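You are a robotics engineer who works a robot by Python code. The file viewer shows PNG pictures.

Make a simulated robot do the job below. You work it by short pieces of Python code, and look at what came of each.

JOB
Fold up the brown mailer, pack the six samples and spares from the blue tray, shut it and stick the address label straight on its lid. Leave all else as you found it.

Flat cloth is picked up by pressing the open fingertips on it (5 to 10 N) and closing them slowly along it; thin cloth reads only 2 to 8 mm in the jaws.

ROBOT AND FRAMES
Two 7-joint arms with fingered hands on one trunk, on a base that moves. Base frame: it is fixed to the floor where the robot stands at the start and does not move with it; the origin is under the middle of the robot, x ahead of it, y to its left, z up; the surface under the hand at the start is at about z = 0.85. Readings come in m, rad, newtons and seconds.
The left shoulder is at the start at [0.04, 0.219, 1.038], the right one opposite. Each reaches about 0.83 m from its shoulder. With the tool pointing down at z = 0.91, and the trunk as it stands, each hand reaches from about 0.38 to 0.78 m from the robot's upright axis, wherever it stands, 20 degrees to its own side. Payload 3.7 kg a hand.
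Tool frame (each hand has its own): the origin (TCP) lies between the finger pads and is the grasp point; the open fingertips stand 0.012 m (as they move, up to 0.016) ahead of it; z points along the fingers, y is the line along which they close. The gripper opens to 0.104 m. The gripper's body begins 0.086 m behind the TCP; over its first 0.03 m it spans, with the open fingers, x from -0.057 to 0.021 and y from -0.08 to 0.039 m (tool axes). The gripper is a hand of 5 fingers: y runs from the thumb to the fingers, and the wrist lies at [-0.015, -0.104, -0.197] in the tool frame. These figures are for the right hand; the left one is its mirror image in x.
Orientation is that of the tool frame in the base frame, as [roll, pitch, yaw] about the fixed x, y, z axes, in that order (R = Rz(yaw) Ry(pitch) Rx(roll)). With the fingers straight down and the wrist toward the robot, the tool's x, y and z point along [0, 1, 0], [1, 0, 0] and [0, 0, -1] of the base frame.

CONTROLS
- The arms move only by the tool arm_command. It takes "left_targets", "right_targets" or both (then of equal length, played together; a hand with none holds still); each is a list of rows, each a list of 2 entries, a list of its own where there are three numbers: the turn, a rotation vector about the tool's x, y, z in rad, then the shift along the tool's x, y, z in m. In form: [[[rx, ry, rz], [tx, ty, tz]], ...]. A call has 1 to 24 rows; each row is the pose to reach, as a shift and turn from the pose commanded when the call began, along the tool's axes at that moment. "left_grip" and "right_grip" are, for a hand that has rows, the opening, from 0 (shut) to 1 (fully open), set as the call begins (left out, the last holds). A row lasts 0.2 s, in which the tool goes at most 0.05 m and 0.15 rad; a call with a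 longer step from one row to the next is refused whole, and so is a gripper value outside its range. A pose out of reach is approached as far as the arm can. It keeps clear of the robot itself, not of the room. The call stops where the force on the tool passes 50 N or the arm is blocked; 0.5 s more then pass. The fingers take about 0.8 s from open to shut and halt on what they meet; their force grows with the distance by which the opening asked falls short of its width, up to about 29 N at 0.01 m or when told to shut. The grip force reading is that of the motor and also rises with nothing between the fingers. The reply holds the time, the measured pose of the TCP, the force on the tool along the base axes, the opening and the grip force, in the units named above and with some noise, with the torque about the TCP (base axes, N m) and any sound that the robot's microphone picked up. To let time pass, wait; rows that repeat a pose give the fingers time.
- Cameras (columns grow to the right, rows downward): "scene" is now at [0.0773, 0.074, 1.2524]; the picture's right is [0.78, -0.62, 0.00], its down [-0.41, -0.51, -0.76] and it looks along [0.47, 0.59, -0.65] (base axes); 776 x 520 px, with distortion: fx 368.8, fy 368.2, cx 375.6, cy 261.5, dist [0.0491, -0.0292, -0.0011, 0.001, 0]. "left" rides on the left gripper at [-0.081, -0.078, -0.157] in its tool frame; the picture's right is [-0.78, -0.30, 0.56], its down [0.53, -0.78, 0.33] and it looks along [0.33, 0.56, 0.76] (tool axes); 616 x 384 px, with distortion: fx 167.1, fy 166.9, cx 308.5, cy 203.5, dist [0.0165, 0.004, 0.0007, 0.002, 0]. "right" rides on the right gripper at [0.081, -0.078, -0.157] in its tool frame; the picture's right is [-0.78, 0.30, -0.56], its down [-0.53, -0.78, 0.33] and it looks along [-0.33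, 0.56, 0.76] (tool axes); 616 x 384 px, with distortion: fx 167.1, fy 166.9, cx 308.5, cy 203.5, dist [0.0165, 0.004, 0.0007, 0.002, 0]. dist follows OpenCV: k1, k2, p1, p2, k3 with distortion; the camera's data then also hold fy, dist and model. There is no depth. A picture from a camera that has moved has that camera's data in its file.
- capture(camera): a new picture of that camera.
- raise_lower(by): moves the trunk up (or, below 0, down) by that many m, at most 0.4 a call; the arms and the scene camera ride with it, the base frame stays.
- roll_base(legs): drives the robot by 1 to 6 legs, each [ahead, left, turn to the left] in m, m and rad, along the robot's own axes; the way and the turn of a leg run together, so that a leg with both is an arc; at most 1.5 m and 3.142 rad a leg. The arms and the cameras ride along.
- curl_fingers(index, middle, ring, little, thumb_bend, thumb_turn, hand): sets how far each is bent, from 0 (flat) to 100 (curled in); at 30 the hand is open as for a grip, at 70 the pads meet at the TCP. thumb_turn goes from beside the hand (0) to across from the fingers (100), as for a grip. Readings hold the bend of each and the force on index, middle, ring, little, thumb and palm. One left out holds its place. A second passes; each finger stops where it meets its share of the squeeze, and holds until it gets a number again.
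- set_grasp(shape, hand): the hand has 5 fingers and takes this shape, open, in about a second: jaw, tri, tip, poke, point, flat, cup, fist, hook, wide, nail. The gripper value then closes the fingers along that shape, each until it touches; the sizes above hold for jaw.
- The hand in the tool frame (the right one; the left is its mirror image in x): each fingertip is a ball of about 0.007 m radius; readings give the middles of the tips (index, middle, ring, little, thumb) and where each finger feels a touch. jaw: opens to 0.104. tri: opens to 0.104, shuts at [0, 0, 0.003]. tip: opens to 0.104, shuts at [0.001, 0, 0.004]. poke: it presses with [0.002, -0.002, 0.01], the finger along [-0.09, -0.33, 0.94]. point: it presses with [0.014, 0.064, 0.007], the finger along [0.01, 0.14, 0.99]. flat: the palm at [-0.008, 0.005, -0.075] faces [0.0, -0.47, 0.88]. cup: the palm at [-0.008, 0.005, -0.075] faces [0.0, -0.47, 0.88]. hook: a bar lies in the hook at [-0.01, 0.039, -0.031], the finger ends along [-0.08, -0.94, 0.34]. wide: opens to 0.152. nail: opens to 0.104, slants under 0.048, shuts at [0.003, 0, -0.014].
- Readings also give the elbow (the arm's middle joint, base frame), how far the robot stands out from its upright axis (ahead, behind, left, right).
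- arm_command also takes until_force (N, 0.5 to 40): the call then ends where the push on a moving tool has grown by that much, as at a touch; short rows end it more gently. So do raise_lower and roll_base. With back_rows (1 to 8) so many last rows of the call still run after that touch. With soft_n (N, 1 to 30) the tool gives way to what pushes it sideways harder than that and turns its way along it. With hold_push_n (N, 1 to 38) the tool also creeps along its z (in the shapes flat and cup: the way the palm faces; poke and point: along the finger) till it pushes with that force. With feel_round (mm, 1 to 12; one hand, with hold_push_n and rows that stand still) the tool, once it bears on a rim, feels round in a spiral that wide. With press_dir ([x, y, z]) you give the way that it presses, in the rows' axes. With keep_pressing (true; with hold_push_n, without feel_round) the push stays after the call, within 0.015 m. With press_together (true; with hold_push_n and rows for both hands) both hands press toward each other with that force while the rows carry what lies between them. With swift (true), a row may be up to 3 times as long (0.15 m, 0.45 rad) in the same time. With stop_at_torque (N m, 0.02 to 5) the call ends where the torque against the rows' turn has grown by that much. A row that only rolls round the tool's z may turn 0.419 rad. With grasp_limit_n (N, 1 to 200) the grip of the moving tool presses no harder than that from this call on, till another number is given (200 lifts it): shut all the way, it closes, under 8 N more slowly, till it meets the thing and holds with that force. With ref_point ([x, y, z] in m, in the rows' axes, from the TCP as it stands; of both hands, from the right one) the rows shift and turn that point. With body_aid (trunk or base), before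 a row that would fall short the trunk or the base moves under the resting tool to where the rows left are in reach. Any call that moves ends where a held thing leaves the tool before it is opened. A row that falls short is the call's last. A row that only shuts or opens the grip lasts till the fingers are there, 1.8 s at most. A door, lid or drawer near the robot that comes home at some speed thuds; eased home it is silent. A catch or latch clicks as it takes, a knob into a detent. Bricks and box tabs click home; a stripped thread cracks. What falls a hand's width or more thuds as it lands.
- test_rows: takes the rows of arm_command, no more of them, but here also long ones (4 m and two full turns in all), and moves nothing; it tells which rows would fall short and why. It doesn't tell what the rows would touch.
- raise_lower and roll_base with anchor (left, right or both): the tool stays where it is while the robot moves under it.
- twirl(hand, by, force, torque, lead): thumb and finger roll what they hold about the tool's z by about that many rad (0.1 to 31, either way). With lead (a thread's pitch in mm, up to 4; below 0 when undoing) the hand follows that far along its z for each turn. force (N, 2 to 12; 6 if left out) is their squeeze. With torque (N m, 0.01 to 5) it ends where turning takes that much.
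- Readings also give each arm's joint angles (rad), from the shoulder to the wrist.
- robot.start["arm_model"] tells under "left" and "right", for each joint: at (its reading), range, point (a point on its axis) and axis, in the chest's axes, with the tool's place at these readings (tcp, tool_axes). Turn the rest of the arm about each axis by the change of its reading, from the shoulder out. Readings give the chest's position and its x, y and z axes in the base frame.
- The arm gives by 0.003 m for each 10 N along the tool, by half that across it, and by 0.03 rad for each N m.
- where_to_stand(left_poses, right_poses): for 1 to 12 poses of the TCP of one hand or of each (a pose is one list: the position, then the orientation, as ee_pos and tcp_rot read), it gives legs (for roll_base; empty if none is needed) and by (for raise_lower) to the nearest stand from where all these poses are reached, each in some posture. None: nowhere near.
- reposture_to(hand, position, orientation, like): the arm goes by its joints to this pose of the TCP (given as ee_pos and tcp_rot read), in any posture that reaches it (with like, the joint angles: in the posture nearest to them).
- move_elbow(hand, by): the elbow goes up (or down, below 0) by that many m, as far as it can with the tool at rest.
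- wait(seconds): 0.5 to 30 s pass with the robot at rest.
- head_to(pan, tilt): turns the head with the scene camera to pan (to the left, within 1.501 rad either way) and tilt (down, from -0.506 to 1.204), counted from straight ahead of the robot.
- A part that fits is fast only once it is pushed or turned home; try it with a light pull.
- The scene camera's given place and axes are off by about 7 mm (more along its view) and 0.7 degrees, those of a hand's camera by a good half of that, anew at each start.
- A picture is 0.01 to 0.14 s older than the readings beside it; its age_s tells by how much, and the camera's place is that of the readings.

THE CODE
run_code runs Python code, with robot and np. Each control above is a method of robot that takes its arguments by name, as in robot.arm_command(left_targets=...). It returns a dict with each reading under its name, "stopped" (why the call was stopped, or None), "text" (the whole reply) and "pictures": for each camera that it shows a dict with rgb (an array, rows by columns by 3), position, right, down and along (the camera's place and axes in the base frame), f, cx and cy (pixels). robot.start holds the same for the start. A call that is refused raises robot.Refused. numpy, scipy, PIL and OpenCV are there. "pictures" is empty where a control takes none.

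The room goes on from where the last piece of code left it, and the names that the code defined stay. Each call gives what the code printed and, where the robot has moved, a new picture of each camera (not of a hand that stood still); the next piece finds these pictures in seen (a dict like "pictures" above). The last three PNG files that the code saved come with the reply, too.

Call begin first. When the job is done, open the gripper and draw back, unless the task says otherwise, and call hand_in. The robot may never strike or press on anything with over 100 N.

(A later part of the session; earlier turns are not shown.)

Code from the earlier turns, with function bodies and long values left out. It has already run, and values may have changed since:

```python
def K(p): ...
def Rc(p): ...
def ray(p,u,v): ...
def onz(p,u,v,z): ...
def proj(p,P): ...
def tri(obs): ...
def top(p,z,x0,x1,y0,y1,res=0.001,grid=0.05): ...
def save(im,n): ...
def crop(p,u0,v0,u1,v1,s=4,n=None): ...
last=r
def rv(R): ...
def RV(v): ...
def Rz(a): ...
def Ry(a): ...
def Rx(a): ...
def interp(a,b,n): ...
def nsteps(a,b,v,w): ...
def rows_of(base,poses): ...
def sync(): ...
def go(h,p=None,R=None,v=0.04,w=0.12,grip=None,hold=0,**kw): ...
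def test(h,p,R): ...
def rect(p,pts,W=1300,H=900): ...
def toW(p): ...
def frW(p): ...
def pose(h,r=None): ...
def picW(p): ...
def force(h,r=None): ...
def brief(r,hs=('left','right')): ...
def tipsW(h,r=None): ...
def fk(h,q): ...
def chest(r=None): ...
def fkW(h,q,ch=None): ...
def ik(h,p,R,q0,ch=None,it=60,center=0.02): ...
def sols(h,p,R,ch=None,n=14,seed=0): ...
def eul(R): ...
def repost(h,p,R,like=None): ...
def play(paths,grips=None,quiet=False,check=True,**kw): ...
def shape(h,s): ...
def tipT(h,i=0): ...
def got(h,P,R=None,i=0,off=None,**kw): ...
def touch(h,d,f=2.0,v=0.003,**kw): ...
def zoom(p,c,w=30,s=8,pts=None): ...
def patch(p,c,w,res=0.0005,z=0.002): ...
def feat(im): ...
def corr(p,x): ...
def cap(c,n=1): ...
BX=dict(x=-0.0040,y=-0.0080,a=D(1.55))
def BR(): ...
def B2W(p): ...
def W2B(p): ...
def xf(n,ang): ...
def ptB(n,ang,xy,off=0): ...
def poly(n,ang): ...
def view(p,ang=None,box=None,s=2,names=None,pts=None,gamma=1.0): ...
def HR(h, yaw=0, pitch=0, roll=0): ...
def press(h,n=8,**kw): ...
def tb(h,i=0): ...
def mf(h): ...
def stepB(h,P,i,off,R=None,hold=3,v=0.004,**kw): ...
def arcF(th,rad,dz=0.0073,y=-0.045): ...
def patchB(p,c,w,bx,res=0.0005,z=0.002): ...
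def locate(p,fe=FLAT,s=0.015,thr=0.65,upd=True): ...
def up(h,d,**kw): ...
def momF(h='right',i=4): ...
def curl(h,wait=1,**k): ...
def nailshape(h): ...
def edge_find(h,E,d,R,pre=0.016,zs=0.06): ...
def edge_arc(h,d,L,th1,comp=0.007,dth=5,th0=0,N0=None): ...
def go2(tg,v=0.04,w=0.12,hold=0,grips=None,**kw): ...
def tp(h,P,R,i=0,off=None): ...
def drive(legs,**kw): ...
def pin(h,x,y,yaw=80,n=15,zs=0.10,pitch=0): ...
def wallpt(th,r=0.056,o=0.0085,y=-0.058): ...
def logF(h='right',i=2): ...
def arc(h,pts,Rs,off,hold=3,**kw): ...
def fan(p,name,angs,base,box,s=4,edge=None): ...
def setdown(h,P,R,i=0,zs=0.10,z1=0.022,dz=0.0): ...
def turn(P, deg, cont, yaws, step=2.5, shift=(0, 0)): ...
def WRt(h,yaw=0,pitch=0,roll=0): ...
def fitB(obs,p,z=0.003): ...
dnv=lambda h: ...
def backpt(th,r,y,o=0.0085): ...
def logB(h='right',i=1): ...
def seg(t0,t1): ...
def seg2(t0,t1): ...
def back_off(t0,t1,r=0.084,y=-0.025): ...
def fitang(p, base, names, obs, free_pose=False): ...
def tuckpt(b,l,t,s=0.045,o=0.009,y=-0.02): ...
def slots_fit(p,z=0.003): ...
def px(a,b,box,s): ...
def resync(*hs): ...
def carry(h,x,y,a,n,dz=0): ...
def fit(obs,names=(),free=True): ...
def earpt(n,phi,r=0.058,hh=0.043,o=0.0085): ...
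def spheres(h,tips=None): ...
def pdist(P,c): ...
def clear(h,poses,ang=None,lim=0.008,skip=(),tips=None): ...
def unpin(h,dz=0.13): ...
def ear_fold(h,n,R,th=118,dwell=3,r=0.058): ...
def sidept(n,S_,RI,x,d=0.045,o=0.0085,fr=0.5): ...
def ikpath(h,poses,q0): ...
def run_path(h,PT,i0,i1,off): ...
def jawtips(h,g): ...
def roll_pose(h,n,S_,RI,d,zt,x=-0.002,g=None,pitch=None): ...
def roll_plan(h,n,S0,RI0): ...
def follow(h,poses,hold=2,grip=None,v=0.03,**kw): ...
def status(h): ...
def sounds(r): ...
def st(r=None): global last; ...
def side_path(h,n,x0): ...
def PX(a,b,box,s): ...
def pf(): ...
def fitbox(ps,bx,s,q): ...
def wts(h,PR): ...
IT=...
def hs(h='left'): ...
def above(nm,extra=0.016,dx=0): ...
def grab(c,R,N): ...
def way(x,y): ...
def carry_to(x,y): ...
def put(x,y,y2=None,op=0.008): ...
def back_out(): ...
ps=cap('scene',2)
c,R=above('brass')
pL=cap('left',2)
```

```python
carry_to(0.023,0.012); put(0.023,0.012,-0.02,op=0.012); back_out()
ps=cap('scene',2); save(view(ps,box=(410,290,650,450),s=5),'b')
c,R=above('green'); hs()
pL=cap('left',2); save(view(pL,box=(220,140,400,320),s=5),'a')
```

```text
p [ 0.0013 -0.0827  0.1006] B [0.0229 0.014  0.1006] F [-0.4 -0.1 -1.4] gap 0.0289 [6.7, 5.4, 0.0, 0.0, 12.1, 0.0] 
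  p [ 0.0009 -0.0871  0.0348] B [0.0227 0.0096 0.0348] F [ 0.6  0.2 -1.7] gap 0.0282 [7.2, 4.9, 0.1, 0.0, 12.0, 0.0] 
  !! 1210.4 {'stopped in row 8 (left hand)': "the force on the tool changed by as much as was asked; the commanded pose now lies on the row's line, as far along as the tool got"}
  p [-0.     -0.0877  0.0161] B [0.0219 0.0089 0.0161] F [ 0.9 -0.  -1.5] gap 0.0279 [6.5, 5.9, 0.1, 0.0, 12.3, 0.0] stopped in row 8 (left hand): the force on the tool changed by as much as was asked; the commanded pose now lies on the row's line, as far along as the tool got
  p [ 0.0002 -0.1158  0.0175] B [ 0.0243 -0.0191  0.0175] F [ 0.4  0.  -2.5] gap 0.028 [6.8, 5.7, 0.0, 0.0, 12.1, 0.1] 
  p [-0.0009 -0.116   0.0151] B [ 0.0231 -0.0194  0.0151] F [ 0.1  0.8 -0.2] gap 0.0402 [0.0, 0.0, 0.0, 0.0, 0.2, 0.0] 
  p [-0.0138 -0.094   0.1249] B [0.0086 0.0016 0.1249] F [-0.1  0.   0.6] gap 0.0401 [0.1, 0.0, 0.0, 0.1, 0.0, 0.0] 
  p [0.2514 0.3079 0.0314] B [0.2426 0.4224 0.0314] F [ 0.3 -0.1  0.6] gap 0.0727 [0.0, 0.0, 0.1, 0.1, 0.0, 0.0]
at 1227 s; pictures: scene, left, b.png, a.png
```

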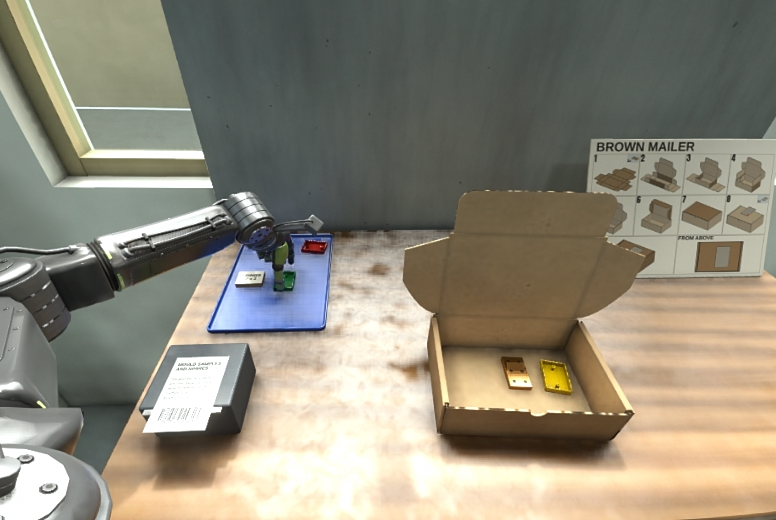

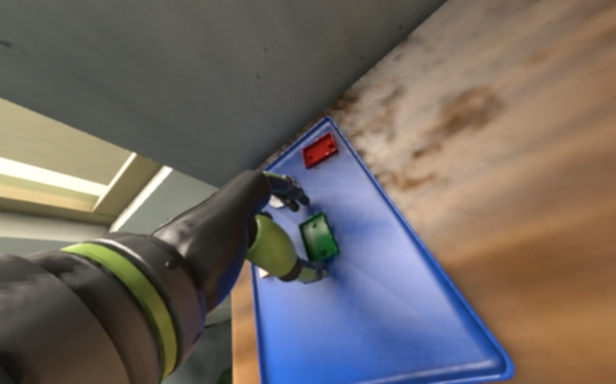

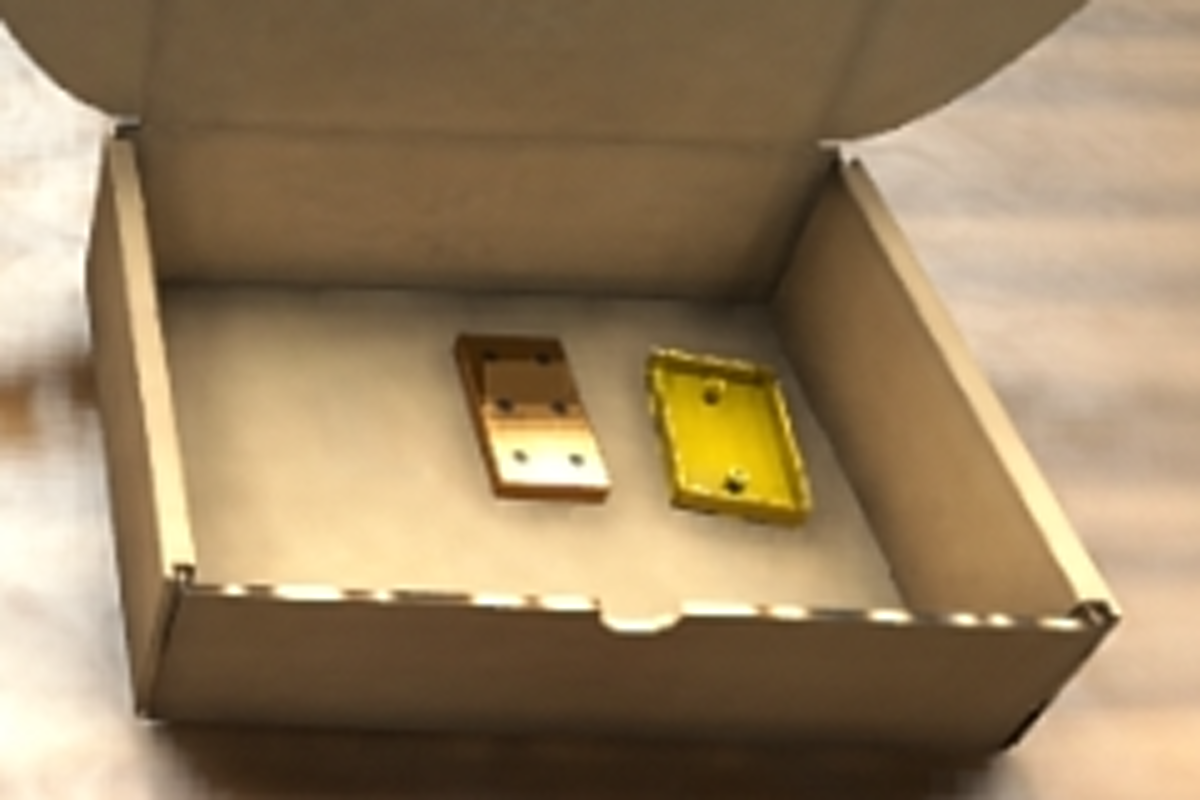

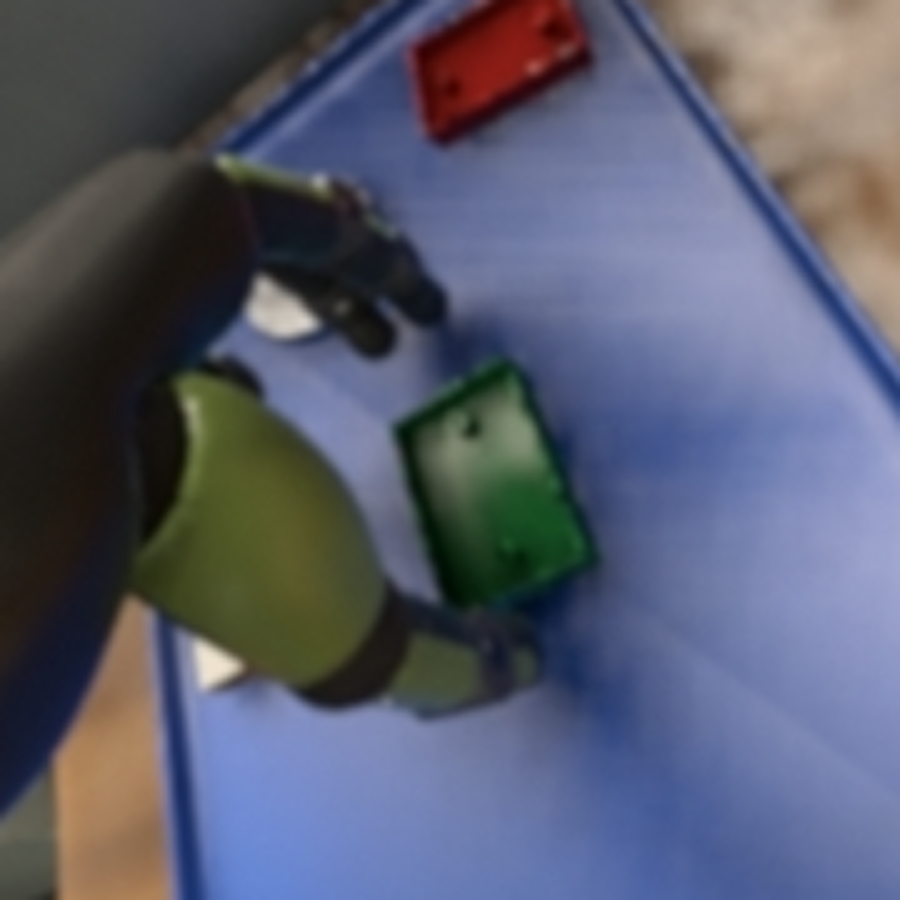

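```python
grab(c,R,7)
assert last['left_finger_gap']>0.045
carry_to(-0.038,-0.044); put(-0.038,-0.044); back_out()
ps=cap('scene',2); save(view(ps,box=(410,290,650,450),s=5),'b')
c,R=above('carton'); hs()
pL=cap('left',2); save(view(pL,box=(220,140,400,320),s=5),'a')
```

```text
!! 1228.5 {'stopped in row 7 (left hand)': "the force on the tool changed by as much as was asked; the commanded pose now lies on the row's line, as far along as the tool got"}
  p [0.2519 0.3107 0.0153] B [0.2429 0.4252 0.0153] F [ 1.  -0.8  0.2] gap 0.0727 [0.1, 1.0, 0.1, 0.0, 0.0, 0.0] stopped in row 7 (left hand): the force on the tool changed by as much as was asked; the commanded pose now lies on the row's line, as far along as the tool got
  p [0.2517 0.3105 0.0151] B [0.2427 0.425  0.0151] F [-0.3  0.9 -0.1] gap 0.0512 [3.9, 2.9, 0.2, 0.0, 6.5, 0.0] 
  p [0.2502 0.3114 0.0462] B [0.2412 0.4258 0.0462] F [-0.3 -0.6  0.5] gap 0.0512 [3.5, 3.1, 0.0, 0.0, 6.6, 0.0] 
  p [-0.0644 -0.1371  0.0997] B [-0.0385 -0.0452  0.0997] F [ 0.6 -0.   0.4] gap 0.051 [3.8, 3.0, 0.0, 0.0, 6.9, 0.0] 
  p [-0.063  -0.1357  0.0364] B [-0.0373 -0.0437  0.0364] F [ 0.7 -0.1  0.4] gap 0.051 [3.8, 3.0, 0.1, 0.1, 6.7, 0.0] 
  !! 1246.4 {'stopped in row 9 (left hand)': "the force on the tool changed by as much as was asked; the commanded pose now lies on the row's line, as far along as the tool got"}
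  p [-0.0644 -0.1368  0.015 ] B [-0.0386 -0.0449  0.015 ] F [0.5 0.6 0.1] gap 0.0515 [3.7, 3.0, 0.0, 0.0, 6.6, 0.0] stopped in row 9 (left hand): the force on the tool changed by as much as was asked; the commanded pose now lies on the row's line, as far along as the tool got
  p [-0.0643 -0.1367  0.0147] B [-0.0385 -0.0448  0.0147] F [-0.3  0.   0.7] gap 0.0595 [0.0, 0.2, 0.1, 0.0, 0.0, 0.0] 
  p [-0.0605 -0.1153  0.1253] B [-0.0363 -0.0232  0.1253] F [-0.9 -0.4 -0.6] gap 0.0605 [0.0, 0.0, 0.0, 0.0, 0.0, 0.0] 
  p [0.2607 0.3849 0.0312] B [0.2461 0.4999 0.0312] F [ 0.1  0.7 -0.4] gap 0.0608 [0.0, 0.0, 0.1, 0.1, 0.0, 0.1]
at 1259 s; pictures: scene, left, b.png, a.png
```

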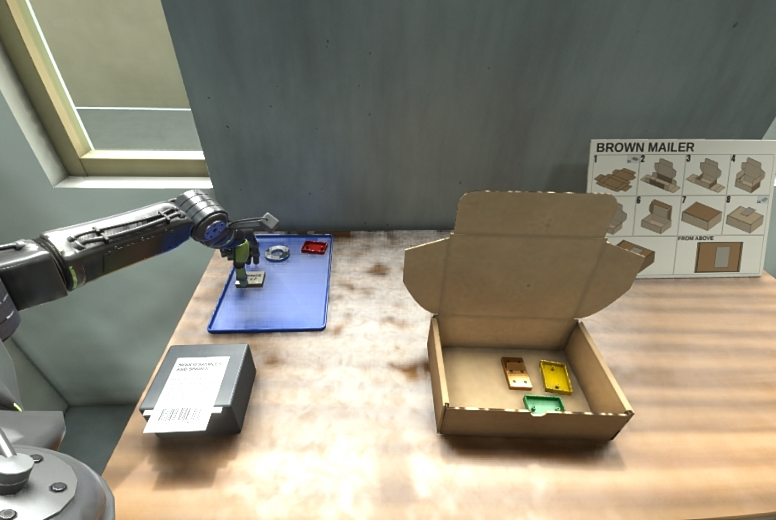

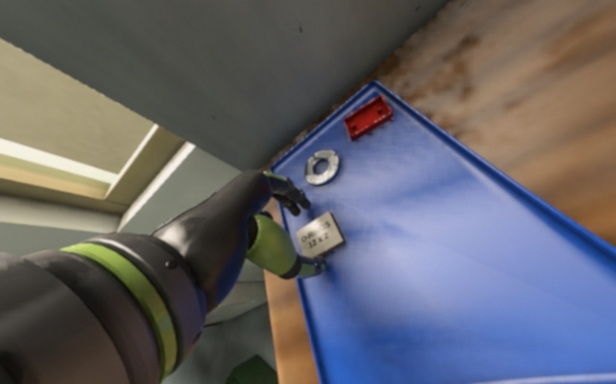

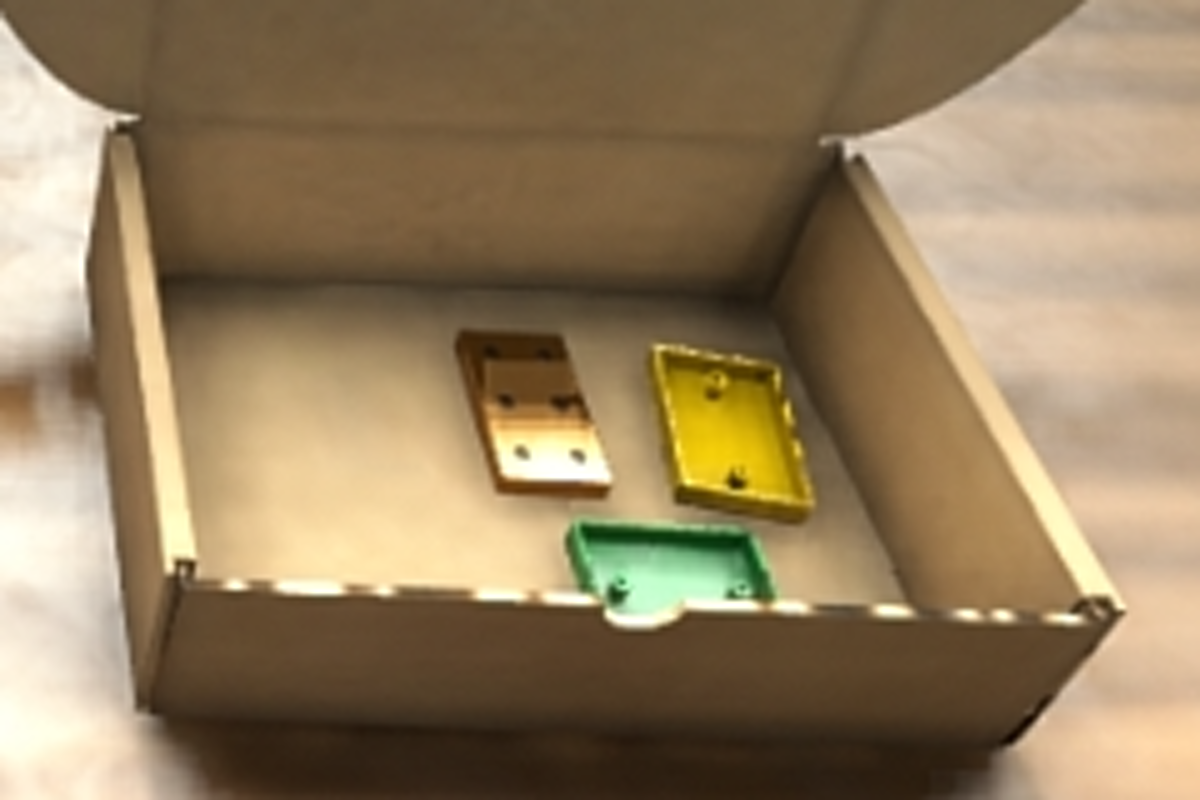

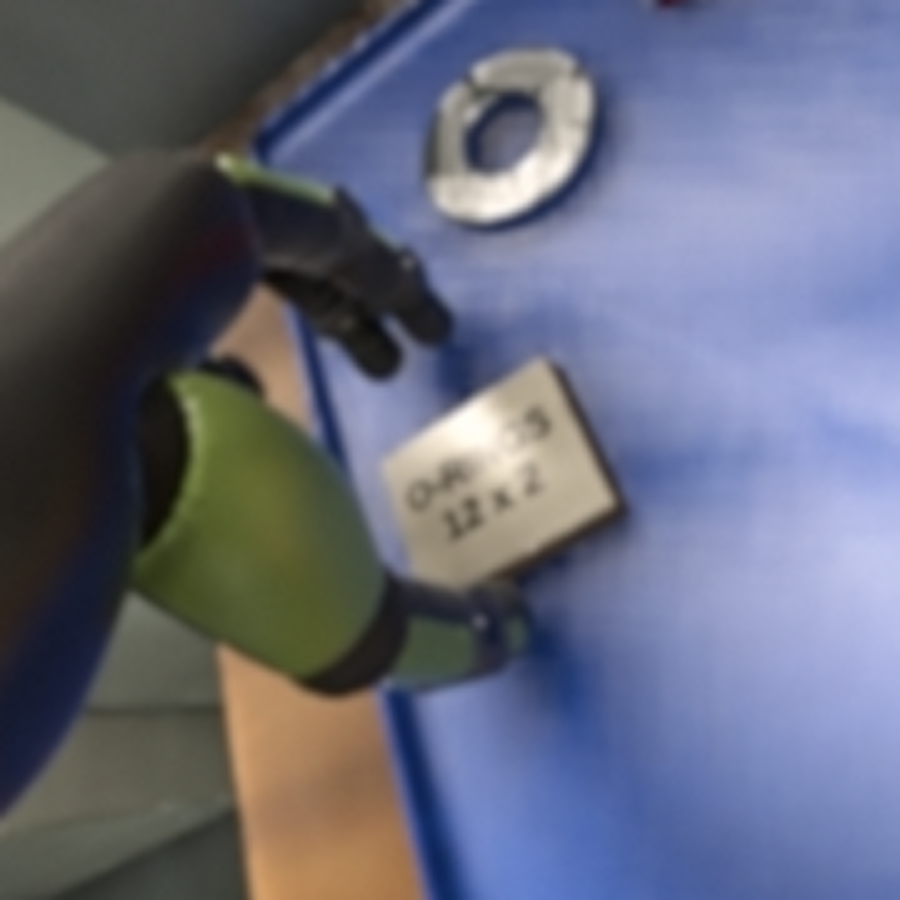

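```python
grab(c,R,7)
assert last['left_finger_gap']>0.033
carry_to(-0.038,0.028); put(-0.038,0.028,-0.004); back_out()
ps=cap('scene',2); save(view(ps,box=(410,290,650,450),s=5),'b')
c,R=above('ring'); hs()
pL=cap('left',2); save(view(pL,box=(220,140,400,320),s=5),'a')
```

```text
!! 1260.8 {'stopped in row 7 (left hand)': "the force on the tool changed by as much as was asked; the commanded pose now lies on the row's line, as far along as the tool got"}
  p [0.2611 0.386  0.0148] B [0.2464 0.501  0.0148] F [ 0.1 -0.8  0. ] gap 0.0603 [0.0, 0.1, 0.0, 0.1, 0.2, 0.0] stopped in row 7 (left hand): the force on the tool changed by as much as was asked; the commanded pose now lies on the row's line, as far along as the tool got
  p [0.2609 0.3861 0.015 ] B [0.2462 0.5011 0.015 ] F [-0.8  0.3  1.1] gap 0.0362 [3.6, 3.7, 0.1, 0.1, 7.8, 0.0] 
  p [0.2592 0.3831 0.0454] B [0.2447 0.4979 0.0454] F [ 0.2 -1.1 -0.7] gap 0.0362 [3.5, 3.6, 0.1, 0.0, 7.1, 0.1] 
  p [-0.0581 -0.0669  0.1041] B [-0.0376  0.0253  0.1041] F [0.1 0.3 0.1] gap 0.0353 [3.4, 3.4, 0.0, 0.1, 7.1, 0.0] 
  p [-0.059  -0.0629  0.0336] B [-0.0388  0.0291  0.0336] F [-0.3  0.  -1. ] gap 0.0353 [3.5, 3.5, 0.0, 0.0, 7.0, 0.0] 
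  !! 1277.6 {'stopped in row 8 (left hand)': "the force on the tool changed by as much as was asked; the commanded pose now lies on the row's line, as far along as the tool got"}
  p [-0.0588 -0.0629  0.0156] B [-0.0386  0.0292  0.0156] F [-0.4  0.3  0.9] gap 0.0361 [4.2, 3.0, 0.0, 0.0, 7.2, 0.0] stopped in row 8 (left hand): the force on the tool changed by as much as was asked; the commanded pose now lies on the row's line, as far along as the tool got
  p [-0.061  -0.0948  0.0166] B [-0.0384 -0.0028  0.0166] F [-1.2  0.3  0.5] gap 0.0362 [4.0, 3.8, 0.0, 0.0, 7.2, 0.0] 
  p [-0.0604 -0.0947  0.0161] B [-0.0378 -0.0026  0.0161] F [0.3 0.2 0.2] gap 0.0427 [0.2, 0.7, 0.0, 0.0, 0.1, 0.1] 
  p [-0.0573 -0.0767  0.1229] B [-0.0361  0.0155  0.1229] F [-0.1 -0.1  0.1] gap 0.0437 [0.1, 0.0, 0.0, 0.1, 0.0, 0.0] 
  p [0.3532 0.341  0.0308] B [0.3416 0.4631 0.0308] F [ 0.8  1.  -0.2] gap 0.0753 [0.0, 0.1, 0.0, 0.0, 0.0, 0.0]
at 1293 s; pictures: scene, left, b.png, a.png
```

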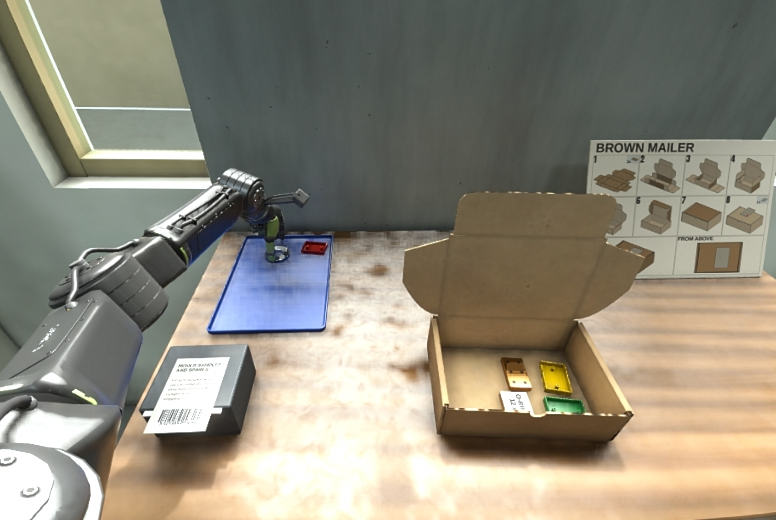

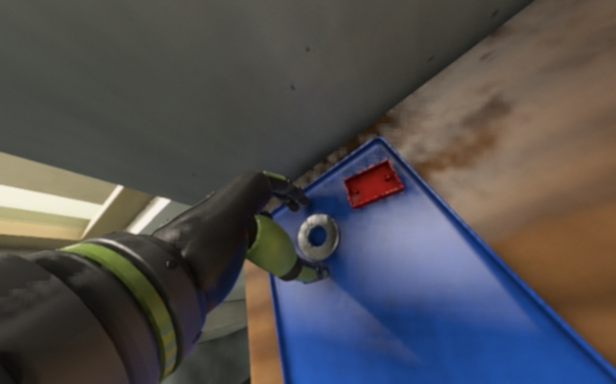

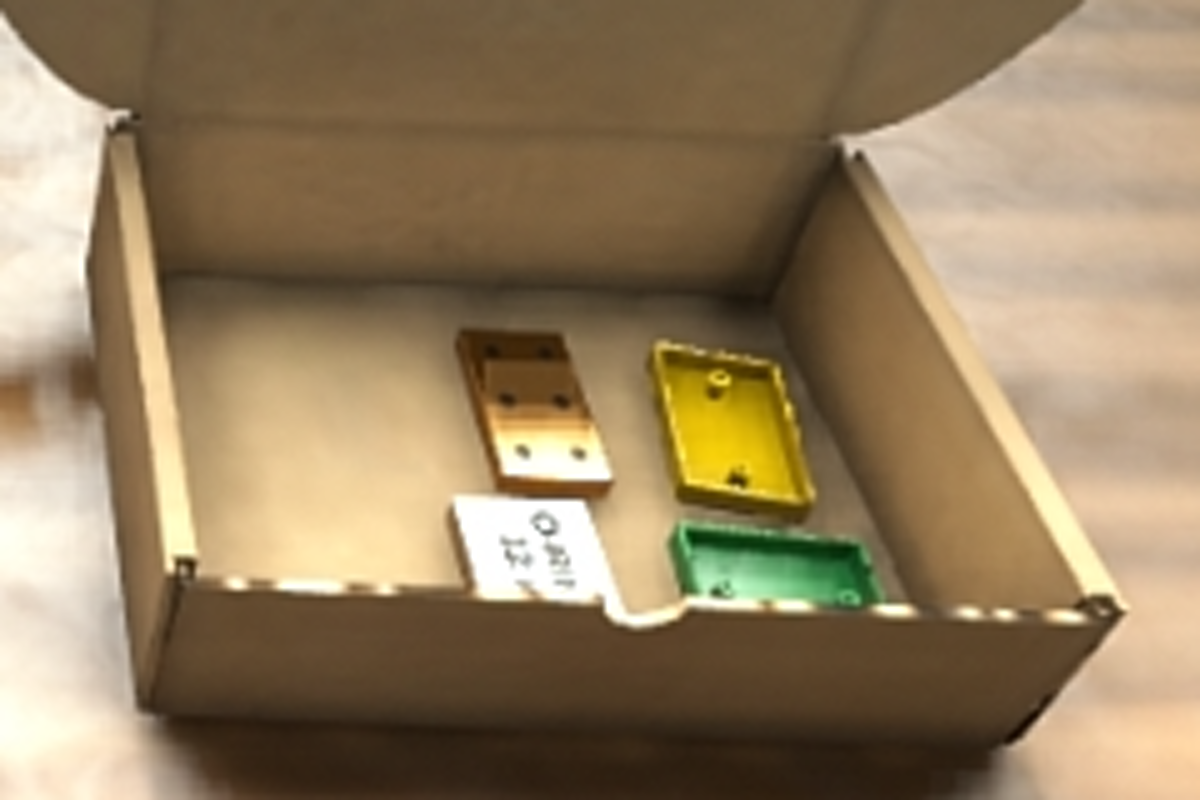

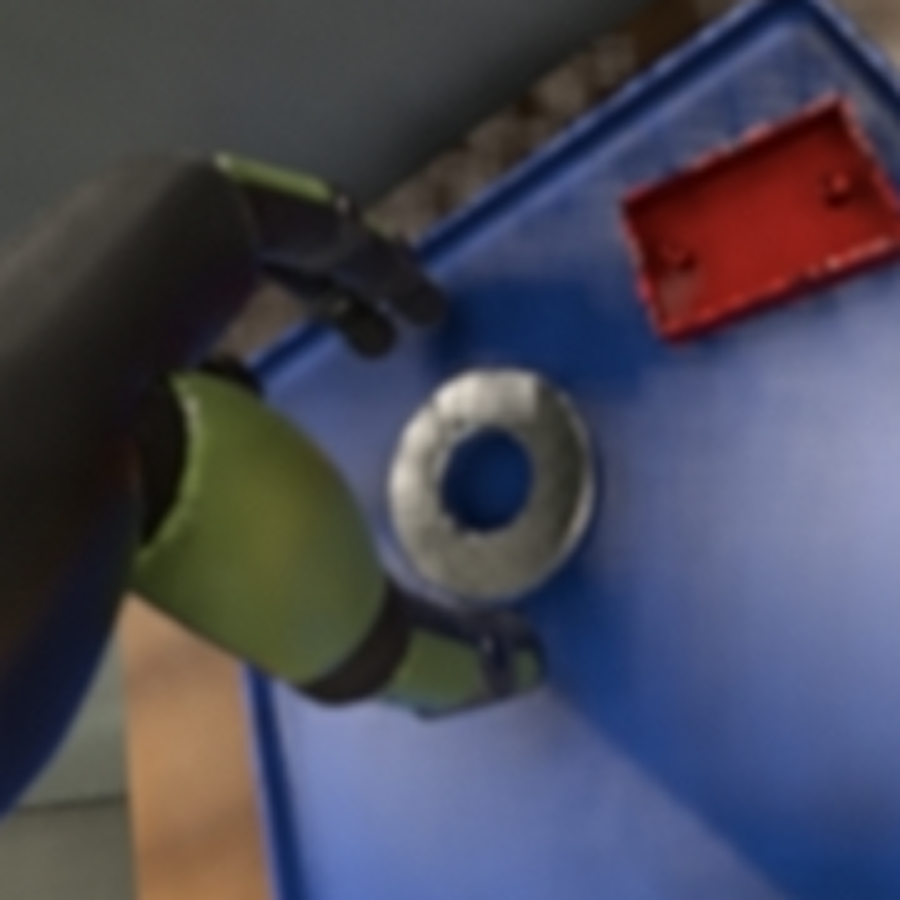

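```python
grab(c,R,11); print(last['left_fingertips'],last['left_touch'])
st(robot.wait(seconds=2)); hs(); print(last['left_fingertips'],last['left_touch'])
pL=cap('left',2); save(view(pL,box=(220,140,400,320),s=5),'a')
save(top(pL,0.012,0.30,0.46,0.19,0.35,res=0.00025),'b')
```

```text
!! 1295.3 {'stopped in row 8 (left hand)': "the force on the tool changed by as much as was asked; the commanded pose now lies on the row's line, as far along as the tool got"}
  p [0.3522 0.3407 0.0153] B [0.3406 0.4627 0.0153] F [ 1.2 -0.4 -0.1] gap 0.0754 [0.0, 0.1, 0.1, 0.0, 0.0, 0.0] stopped in row 8 (left hand): the force on the tool changed by as much as was asked; the commanded pose now lies on the row's line, as far along as the tool got
  p [0.3519 0.342  0.0173] B [0.3402 0.464  0.0173] F [-0.3 -0.3  0.5] gap 0.0506 [5.7, 5.1, 0.0, 0.1, 11.2, 0.0] 
  p [0.353  0.3435 0.0467] B [0.3413 0.4656 0.0467] F [-0.4  0.4 -1.3] gap 0.0505 [5.1, 5.2, 0.1, 0.0, 10.4, 0.0] 
[[-0.0088, 0.0313, 0.0039], [0.0085, 0.0309, 0.0046], [0.0249, -0.0064, -0.066], [0.0375, -0.0053, -0.0693], [0.0006, -0.0351, 0.0029]] [[-0.0068, 0.027, 0.0044], [0.0071, 0.0263, 0.0043], None, None, [0.0003, -0.0301, 0.003]]
  p [0.353  0.3435 0.0466] B [0.3413 0.4656 0.0466] F [ 0.4 -0.6 -0.2] gap 0.0505 [5.1, 5.1, 0.1, 0.1, 10.3, 0.1] 
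[[-0.0088, 0.0313, 0.0039], [0.0085, 0.0309, 0.0046], [0.0249, -0.0064, -0.066], [0.0375, -0.0053, -0.0693], [0.0006, -0.0351, 0.0029]] [[-0.0074, 0.0273, 0.0037], [0.007, 0.0254, 0.0036], None, None, [-0.0001, -0.03, 0.0032]]
at 1302 s; pictures: scene, left, a.png, b.png
```

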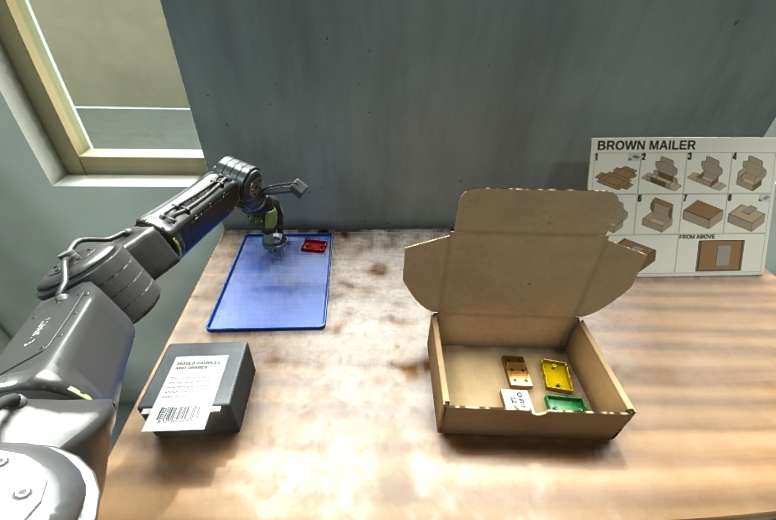

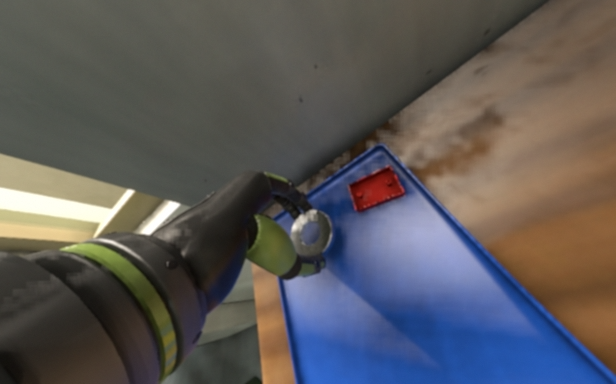

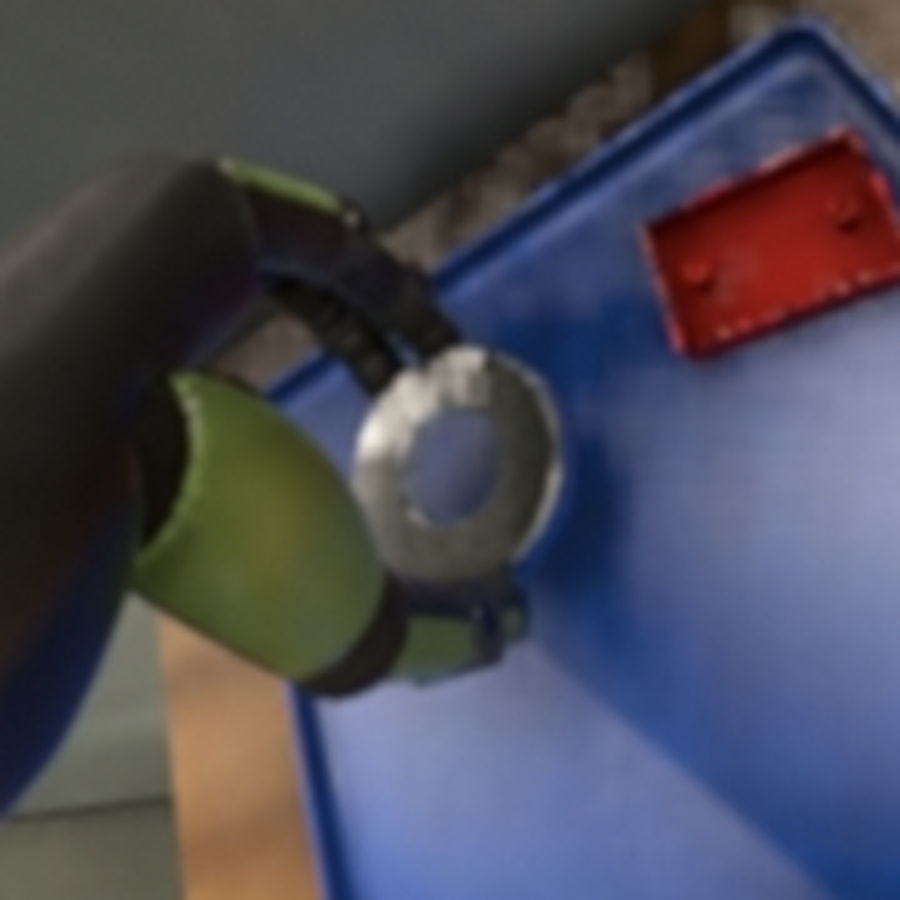

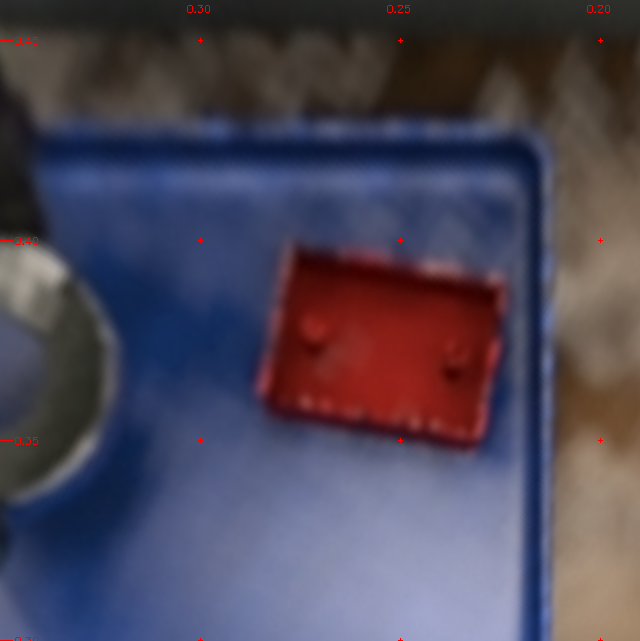

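```python
carry_to(0.024,0.044); put(0.024,0.044,op=0.011); back_out()
ps=cap('scene',2); save(view(ps,box=(410,290,650,450),s=5),'b')
IT['red']=([0.376,0.254],-9,0.039)
c,R=above('red',extra=0.014); hs()
pL=cap('left',2); save(view(pL,box=(220,140,400,320),s=5),'a')
```

```text
p [ 0.0033 -0.0508  0.1015] B [0.0224 0.0459 0.1015] F [ 0.6  0.6 -1.8] gap 0.05 [5.4, 5.3, 0.1, 0.0, 10.1, 0.0] 
  p [ 0.0039 -0.0507  0.0359] B [0.023  0.046  0.0359] F [ 0.8  0.5 -1.6] gap 0.05 [5.3, 5.4, 0.0, 0.0, 10.1, 0.1] 
  !! 1315.3 {'stopped in row 9 (left hand)': "the force on the tool changed by as much as was asked; the commanded pose now lies on the row's line, as far along as the tool got"}
  p [ 0.0038 -0.0514  0.0161] B [0.023  0.0454 0.0161] F [ 0.3  0.2 -1. ] gap 0.0494 [6.1, 6.5, 0.0, 0.0, 10.4, 0.0] stopped in row 9 (left hand): the force on the tool changed by as much as was asked; the commanded pose now lies on the row's line, as far along as the tool got
  p [ 0.0022 -0.0508  0.0152] B [0.0213 0.0458 0.0152] F [0.9 0.3 0.5] gap 0.0604 [0.0, 1.4, 0.1, 0.0, 0.0, 0.0] 
  p [-0.0091 -0.045   0.1247] B [0.0096 0.0508 0.1247] F [0.2 0.1 0.4] gap 0.0614 [0.0, 0.0, 0.0, 0.0, 0.1, 0.1] 
  p [0.3772 0.2515 0.0316] B [0.3723 0.3757 0.0316] F [ 0.3 -0.1 -0.2] gap 0.0519 [0.1, 0.0, 0.0, 0.0, 0.0, 0.0]
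at 1329 s; pictures: scene, left, b.png, a.png
```

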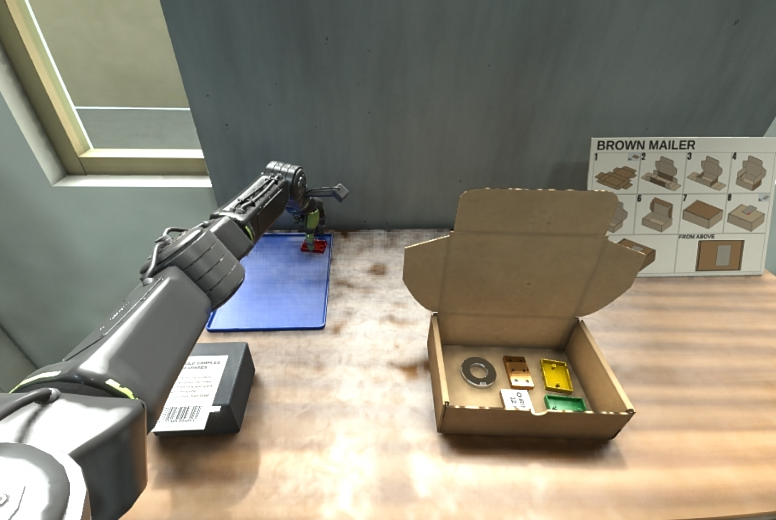

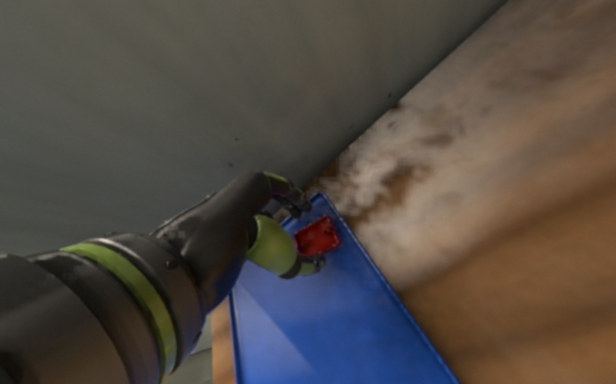

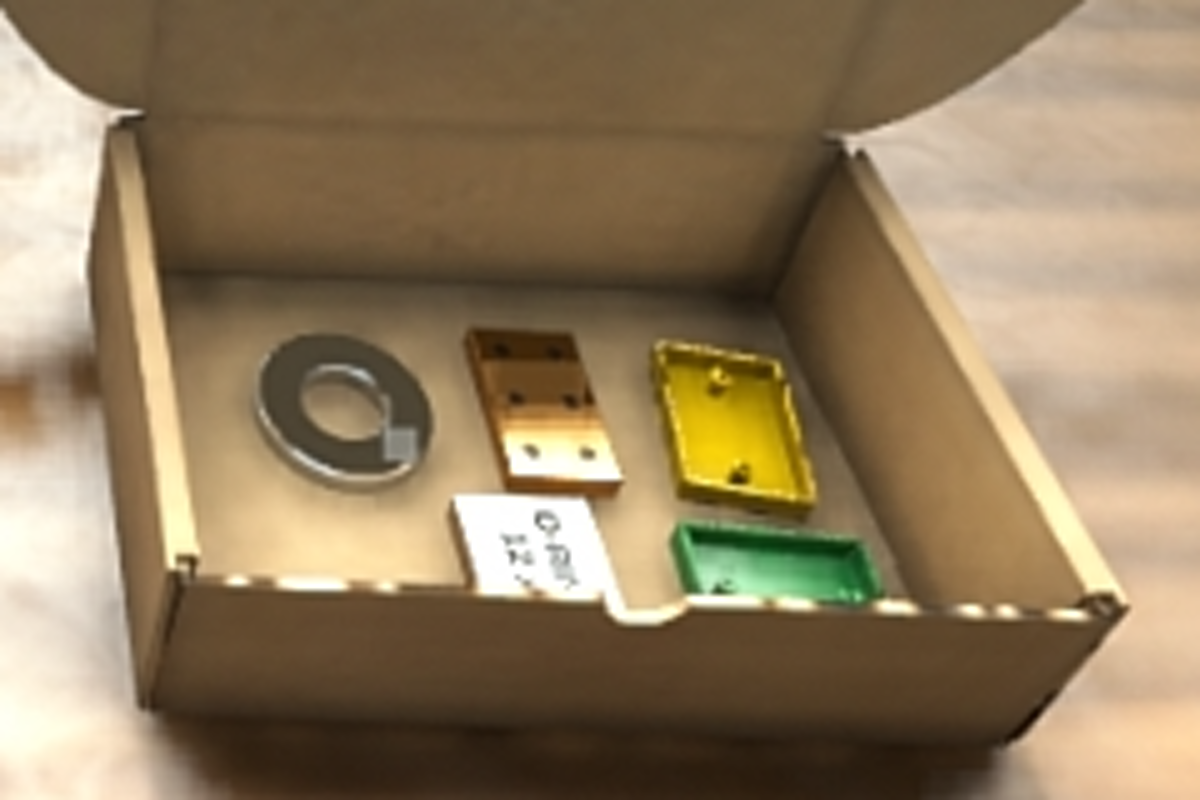

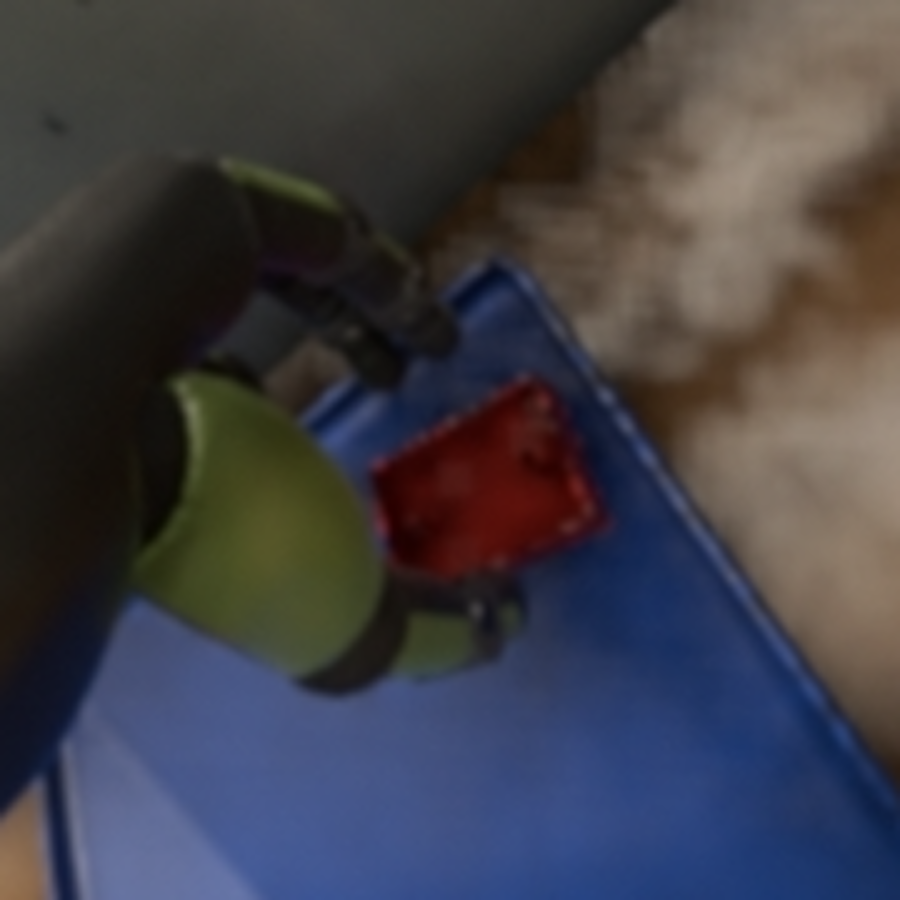

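```python
grab(c-0.0015*R[:,1],R,7)
assert last['left_finger_gap']>0.028
carry_to(-0.038,0.055); put(-0.038,0.055)
pL=cap('left',3); save(patchB(pL,(0,0),0.13,BX,0.0003,0.012),'a')
back_out()
ps=cap('scene',2); save(view(ps,box=(410,290,650,450),s=5),'b')
```

```text
!! 1330.7 {'stopped in row 7 (left hand)': "the force on the tool changed by as much as was asked; the commanded pose now lies on the row's line, as far along as the tool got"}
  p [0.3751 0.2517 0.0157] B [0.3702 0.3758 0.0157] F [ 0.4 -0.6  1.3] gap 0.0516 [0.1, 0.6, 0.1, 0.0, 0.1, 0.0] stopped in row 7 (left hand): the force on the tool changed by as much as was asked; the commanded pose now lies on the row's line, as far along as the tool got
  p [0.3751 0.252  0.0156] B [0.3702 0.3761 0.0156] F [ 0.8 -0.2  1.2] gap 0.0358 [4.5, 2.7, 0.0, 0.1, 6.6, 0.0] 
  p [0.3746 0.2524 0.0455] B [0.3697 0.3764 0.0455] F [-1.1 -0.4 -0.1] gap 0.0357 [3.8, 2.8, 0.1, 0.0, 6.6, 0.0] 
  p [-0.0572 -0.0341  0.1023] B [-0.0392  0.058   0.1023] F [0.  0.5 0.9] gap 0.0348 [3.9, 2.6, 0.0, 0.0, 6.7, 0.0] 
  p [-0.0565 -0.0376  0.0356] B [-0.0382  0.0545  0.0356] F [0.4 0.2 0.7] gap 0.0348 [4.0, 2.5, 0.0, 0.1, 6.5, 0.0] 
  !! 1347.2 {'stopped in row 7 (left hand)': "the force on the tool changed by as much as was asked; the commanded pose now lies on the row's line, as far along as the tool got"}
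  p [-0.0549 -0.0378  0.018 ] B [-0.0366  0.0545  0.018 ] F [-0.7  0.1 -0.3] gap 0.0343 [4.2, 2.7, 0.1, 0.1, 6.3, 0.1] stopped in row 7 (left hand): the force on the tool changed by as much as was asked; the commanded pose now lies on the row's line, as far along as the tool got
  p [-0.0552 -0.0376  0.0181] B [-0.0369  0.0546  0.0181] F [1.  0.5 0. ] gap 0.0425 [0.0, 0.2, 0.0, 0.0, 0.1, 0.0] 
  p [-0.0586 -0.0412  0.1249] B [-0.0401  0.0508  0.1249] F [ 0.3  0.2 -0.1] gap 0.0424 [0.1, 0.0, 0.1, 0.0, 0.0, 0.1] 
at 1355 s; pictures: scene, left, a.png, b.png
```

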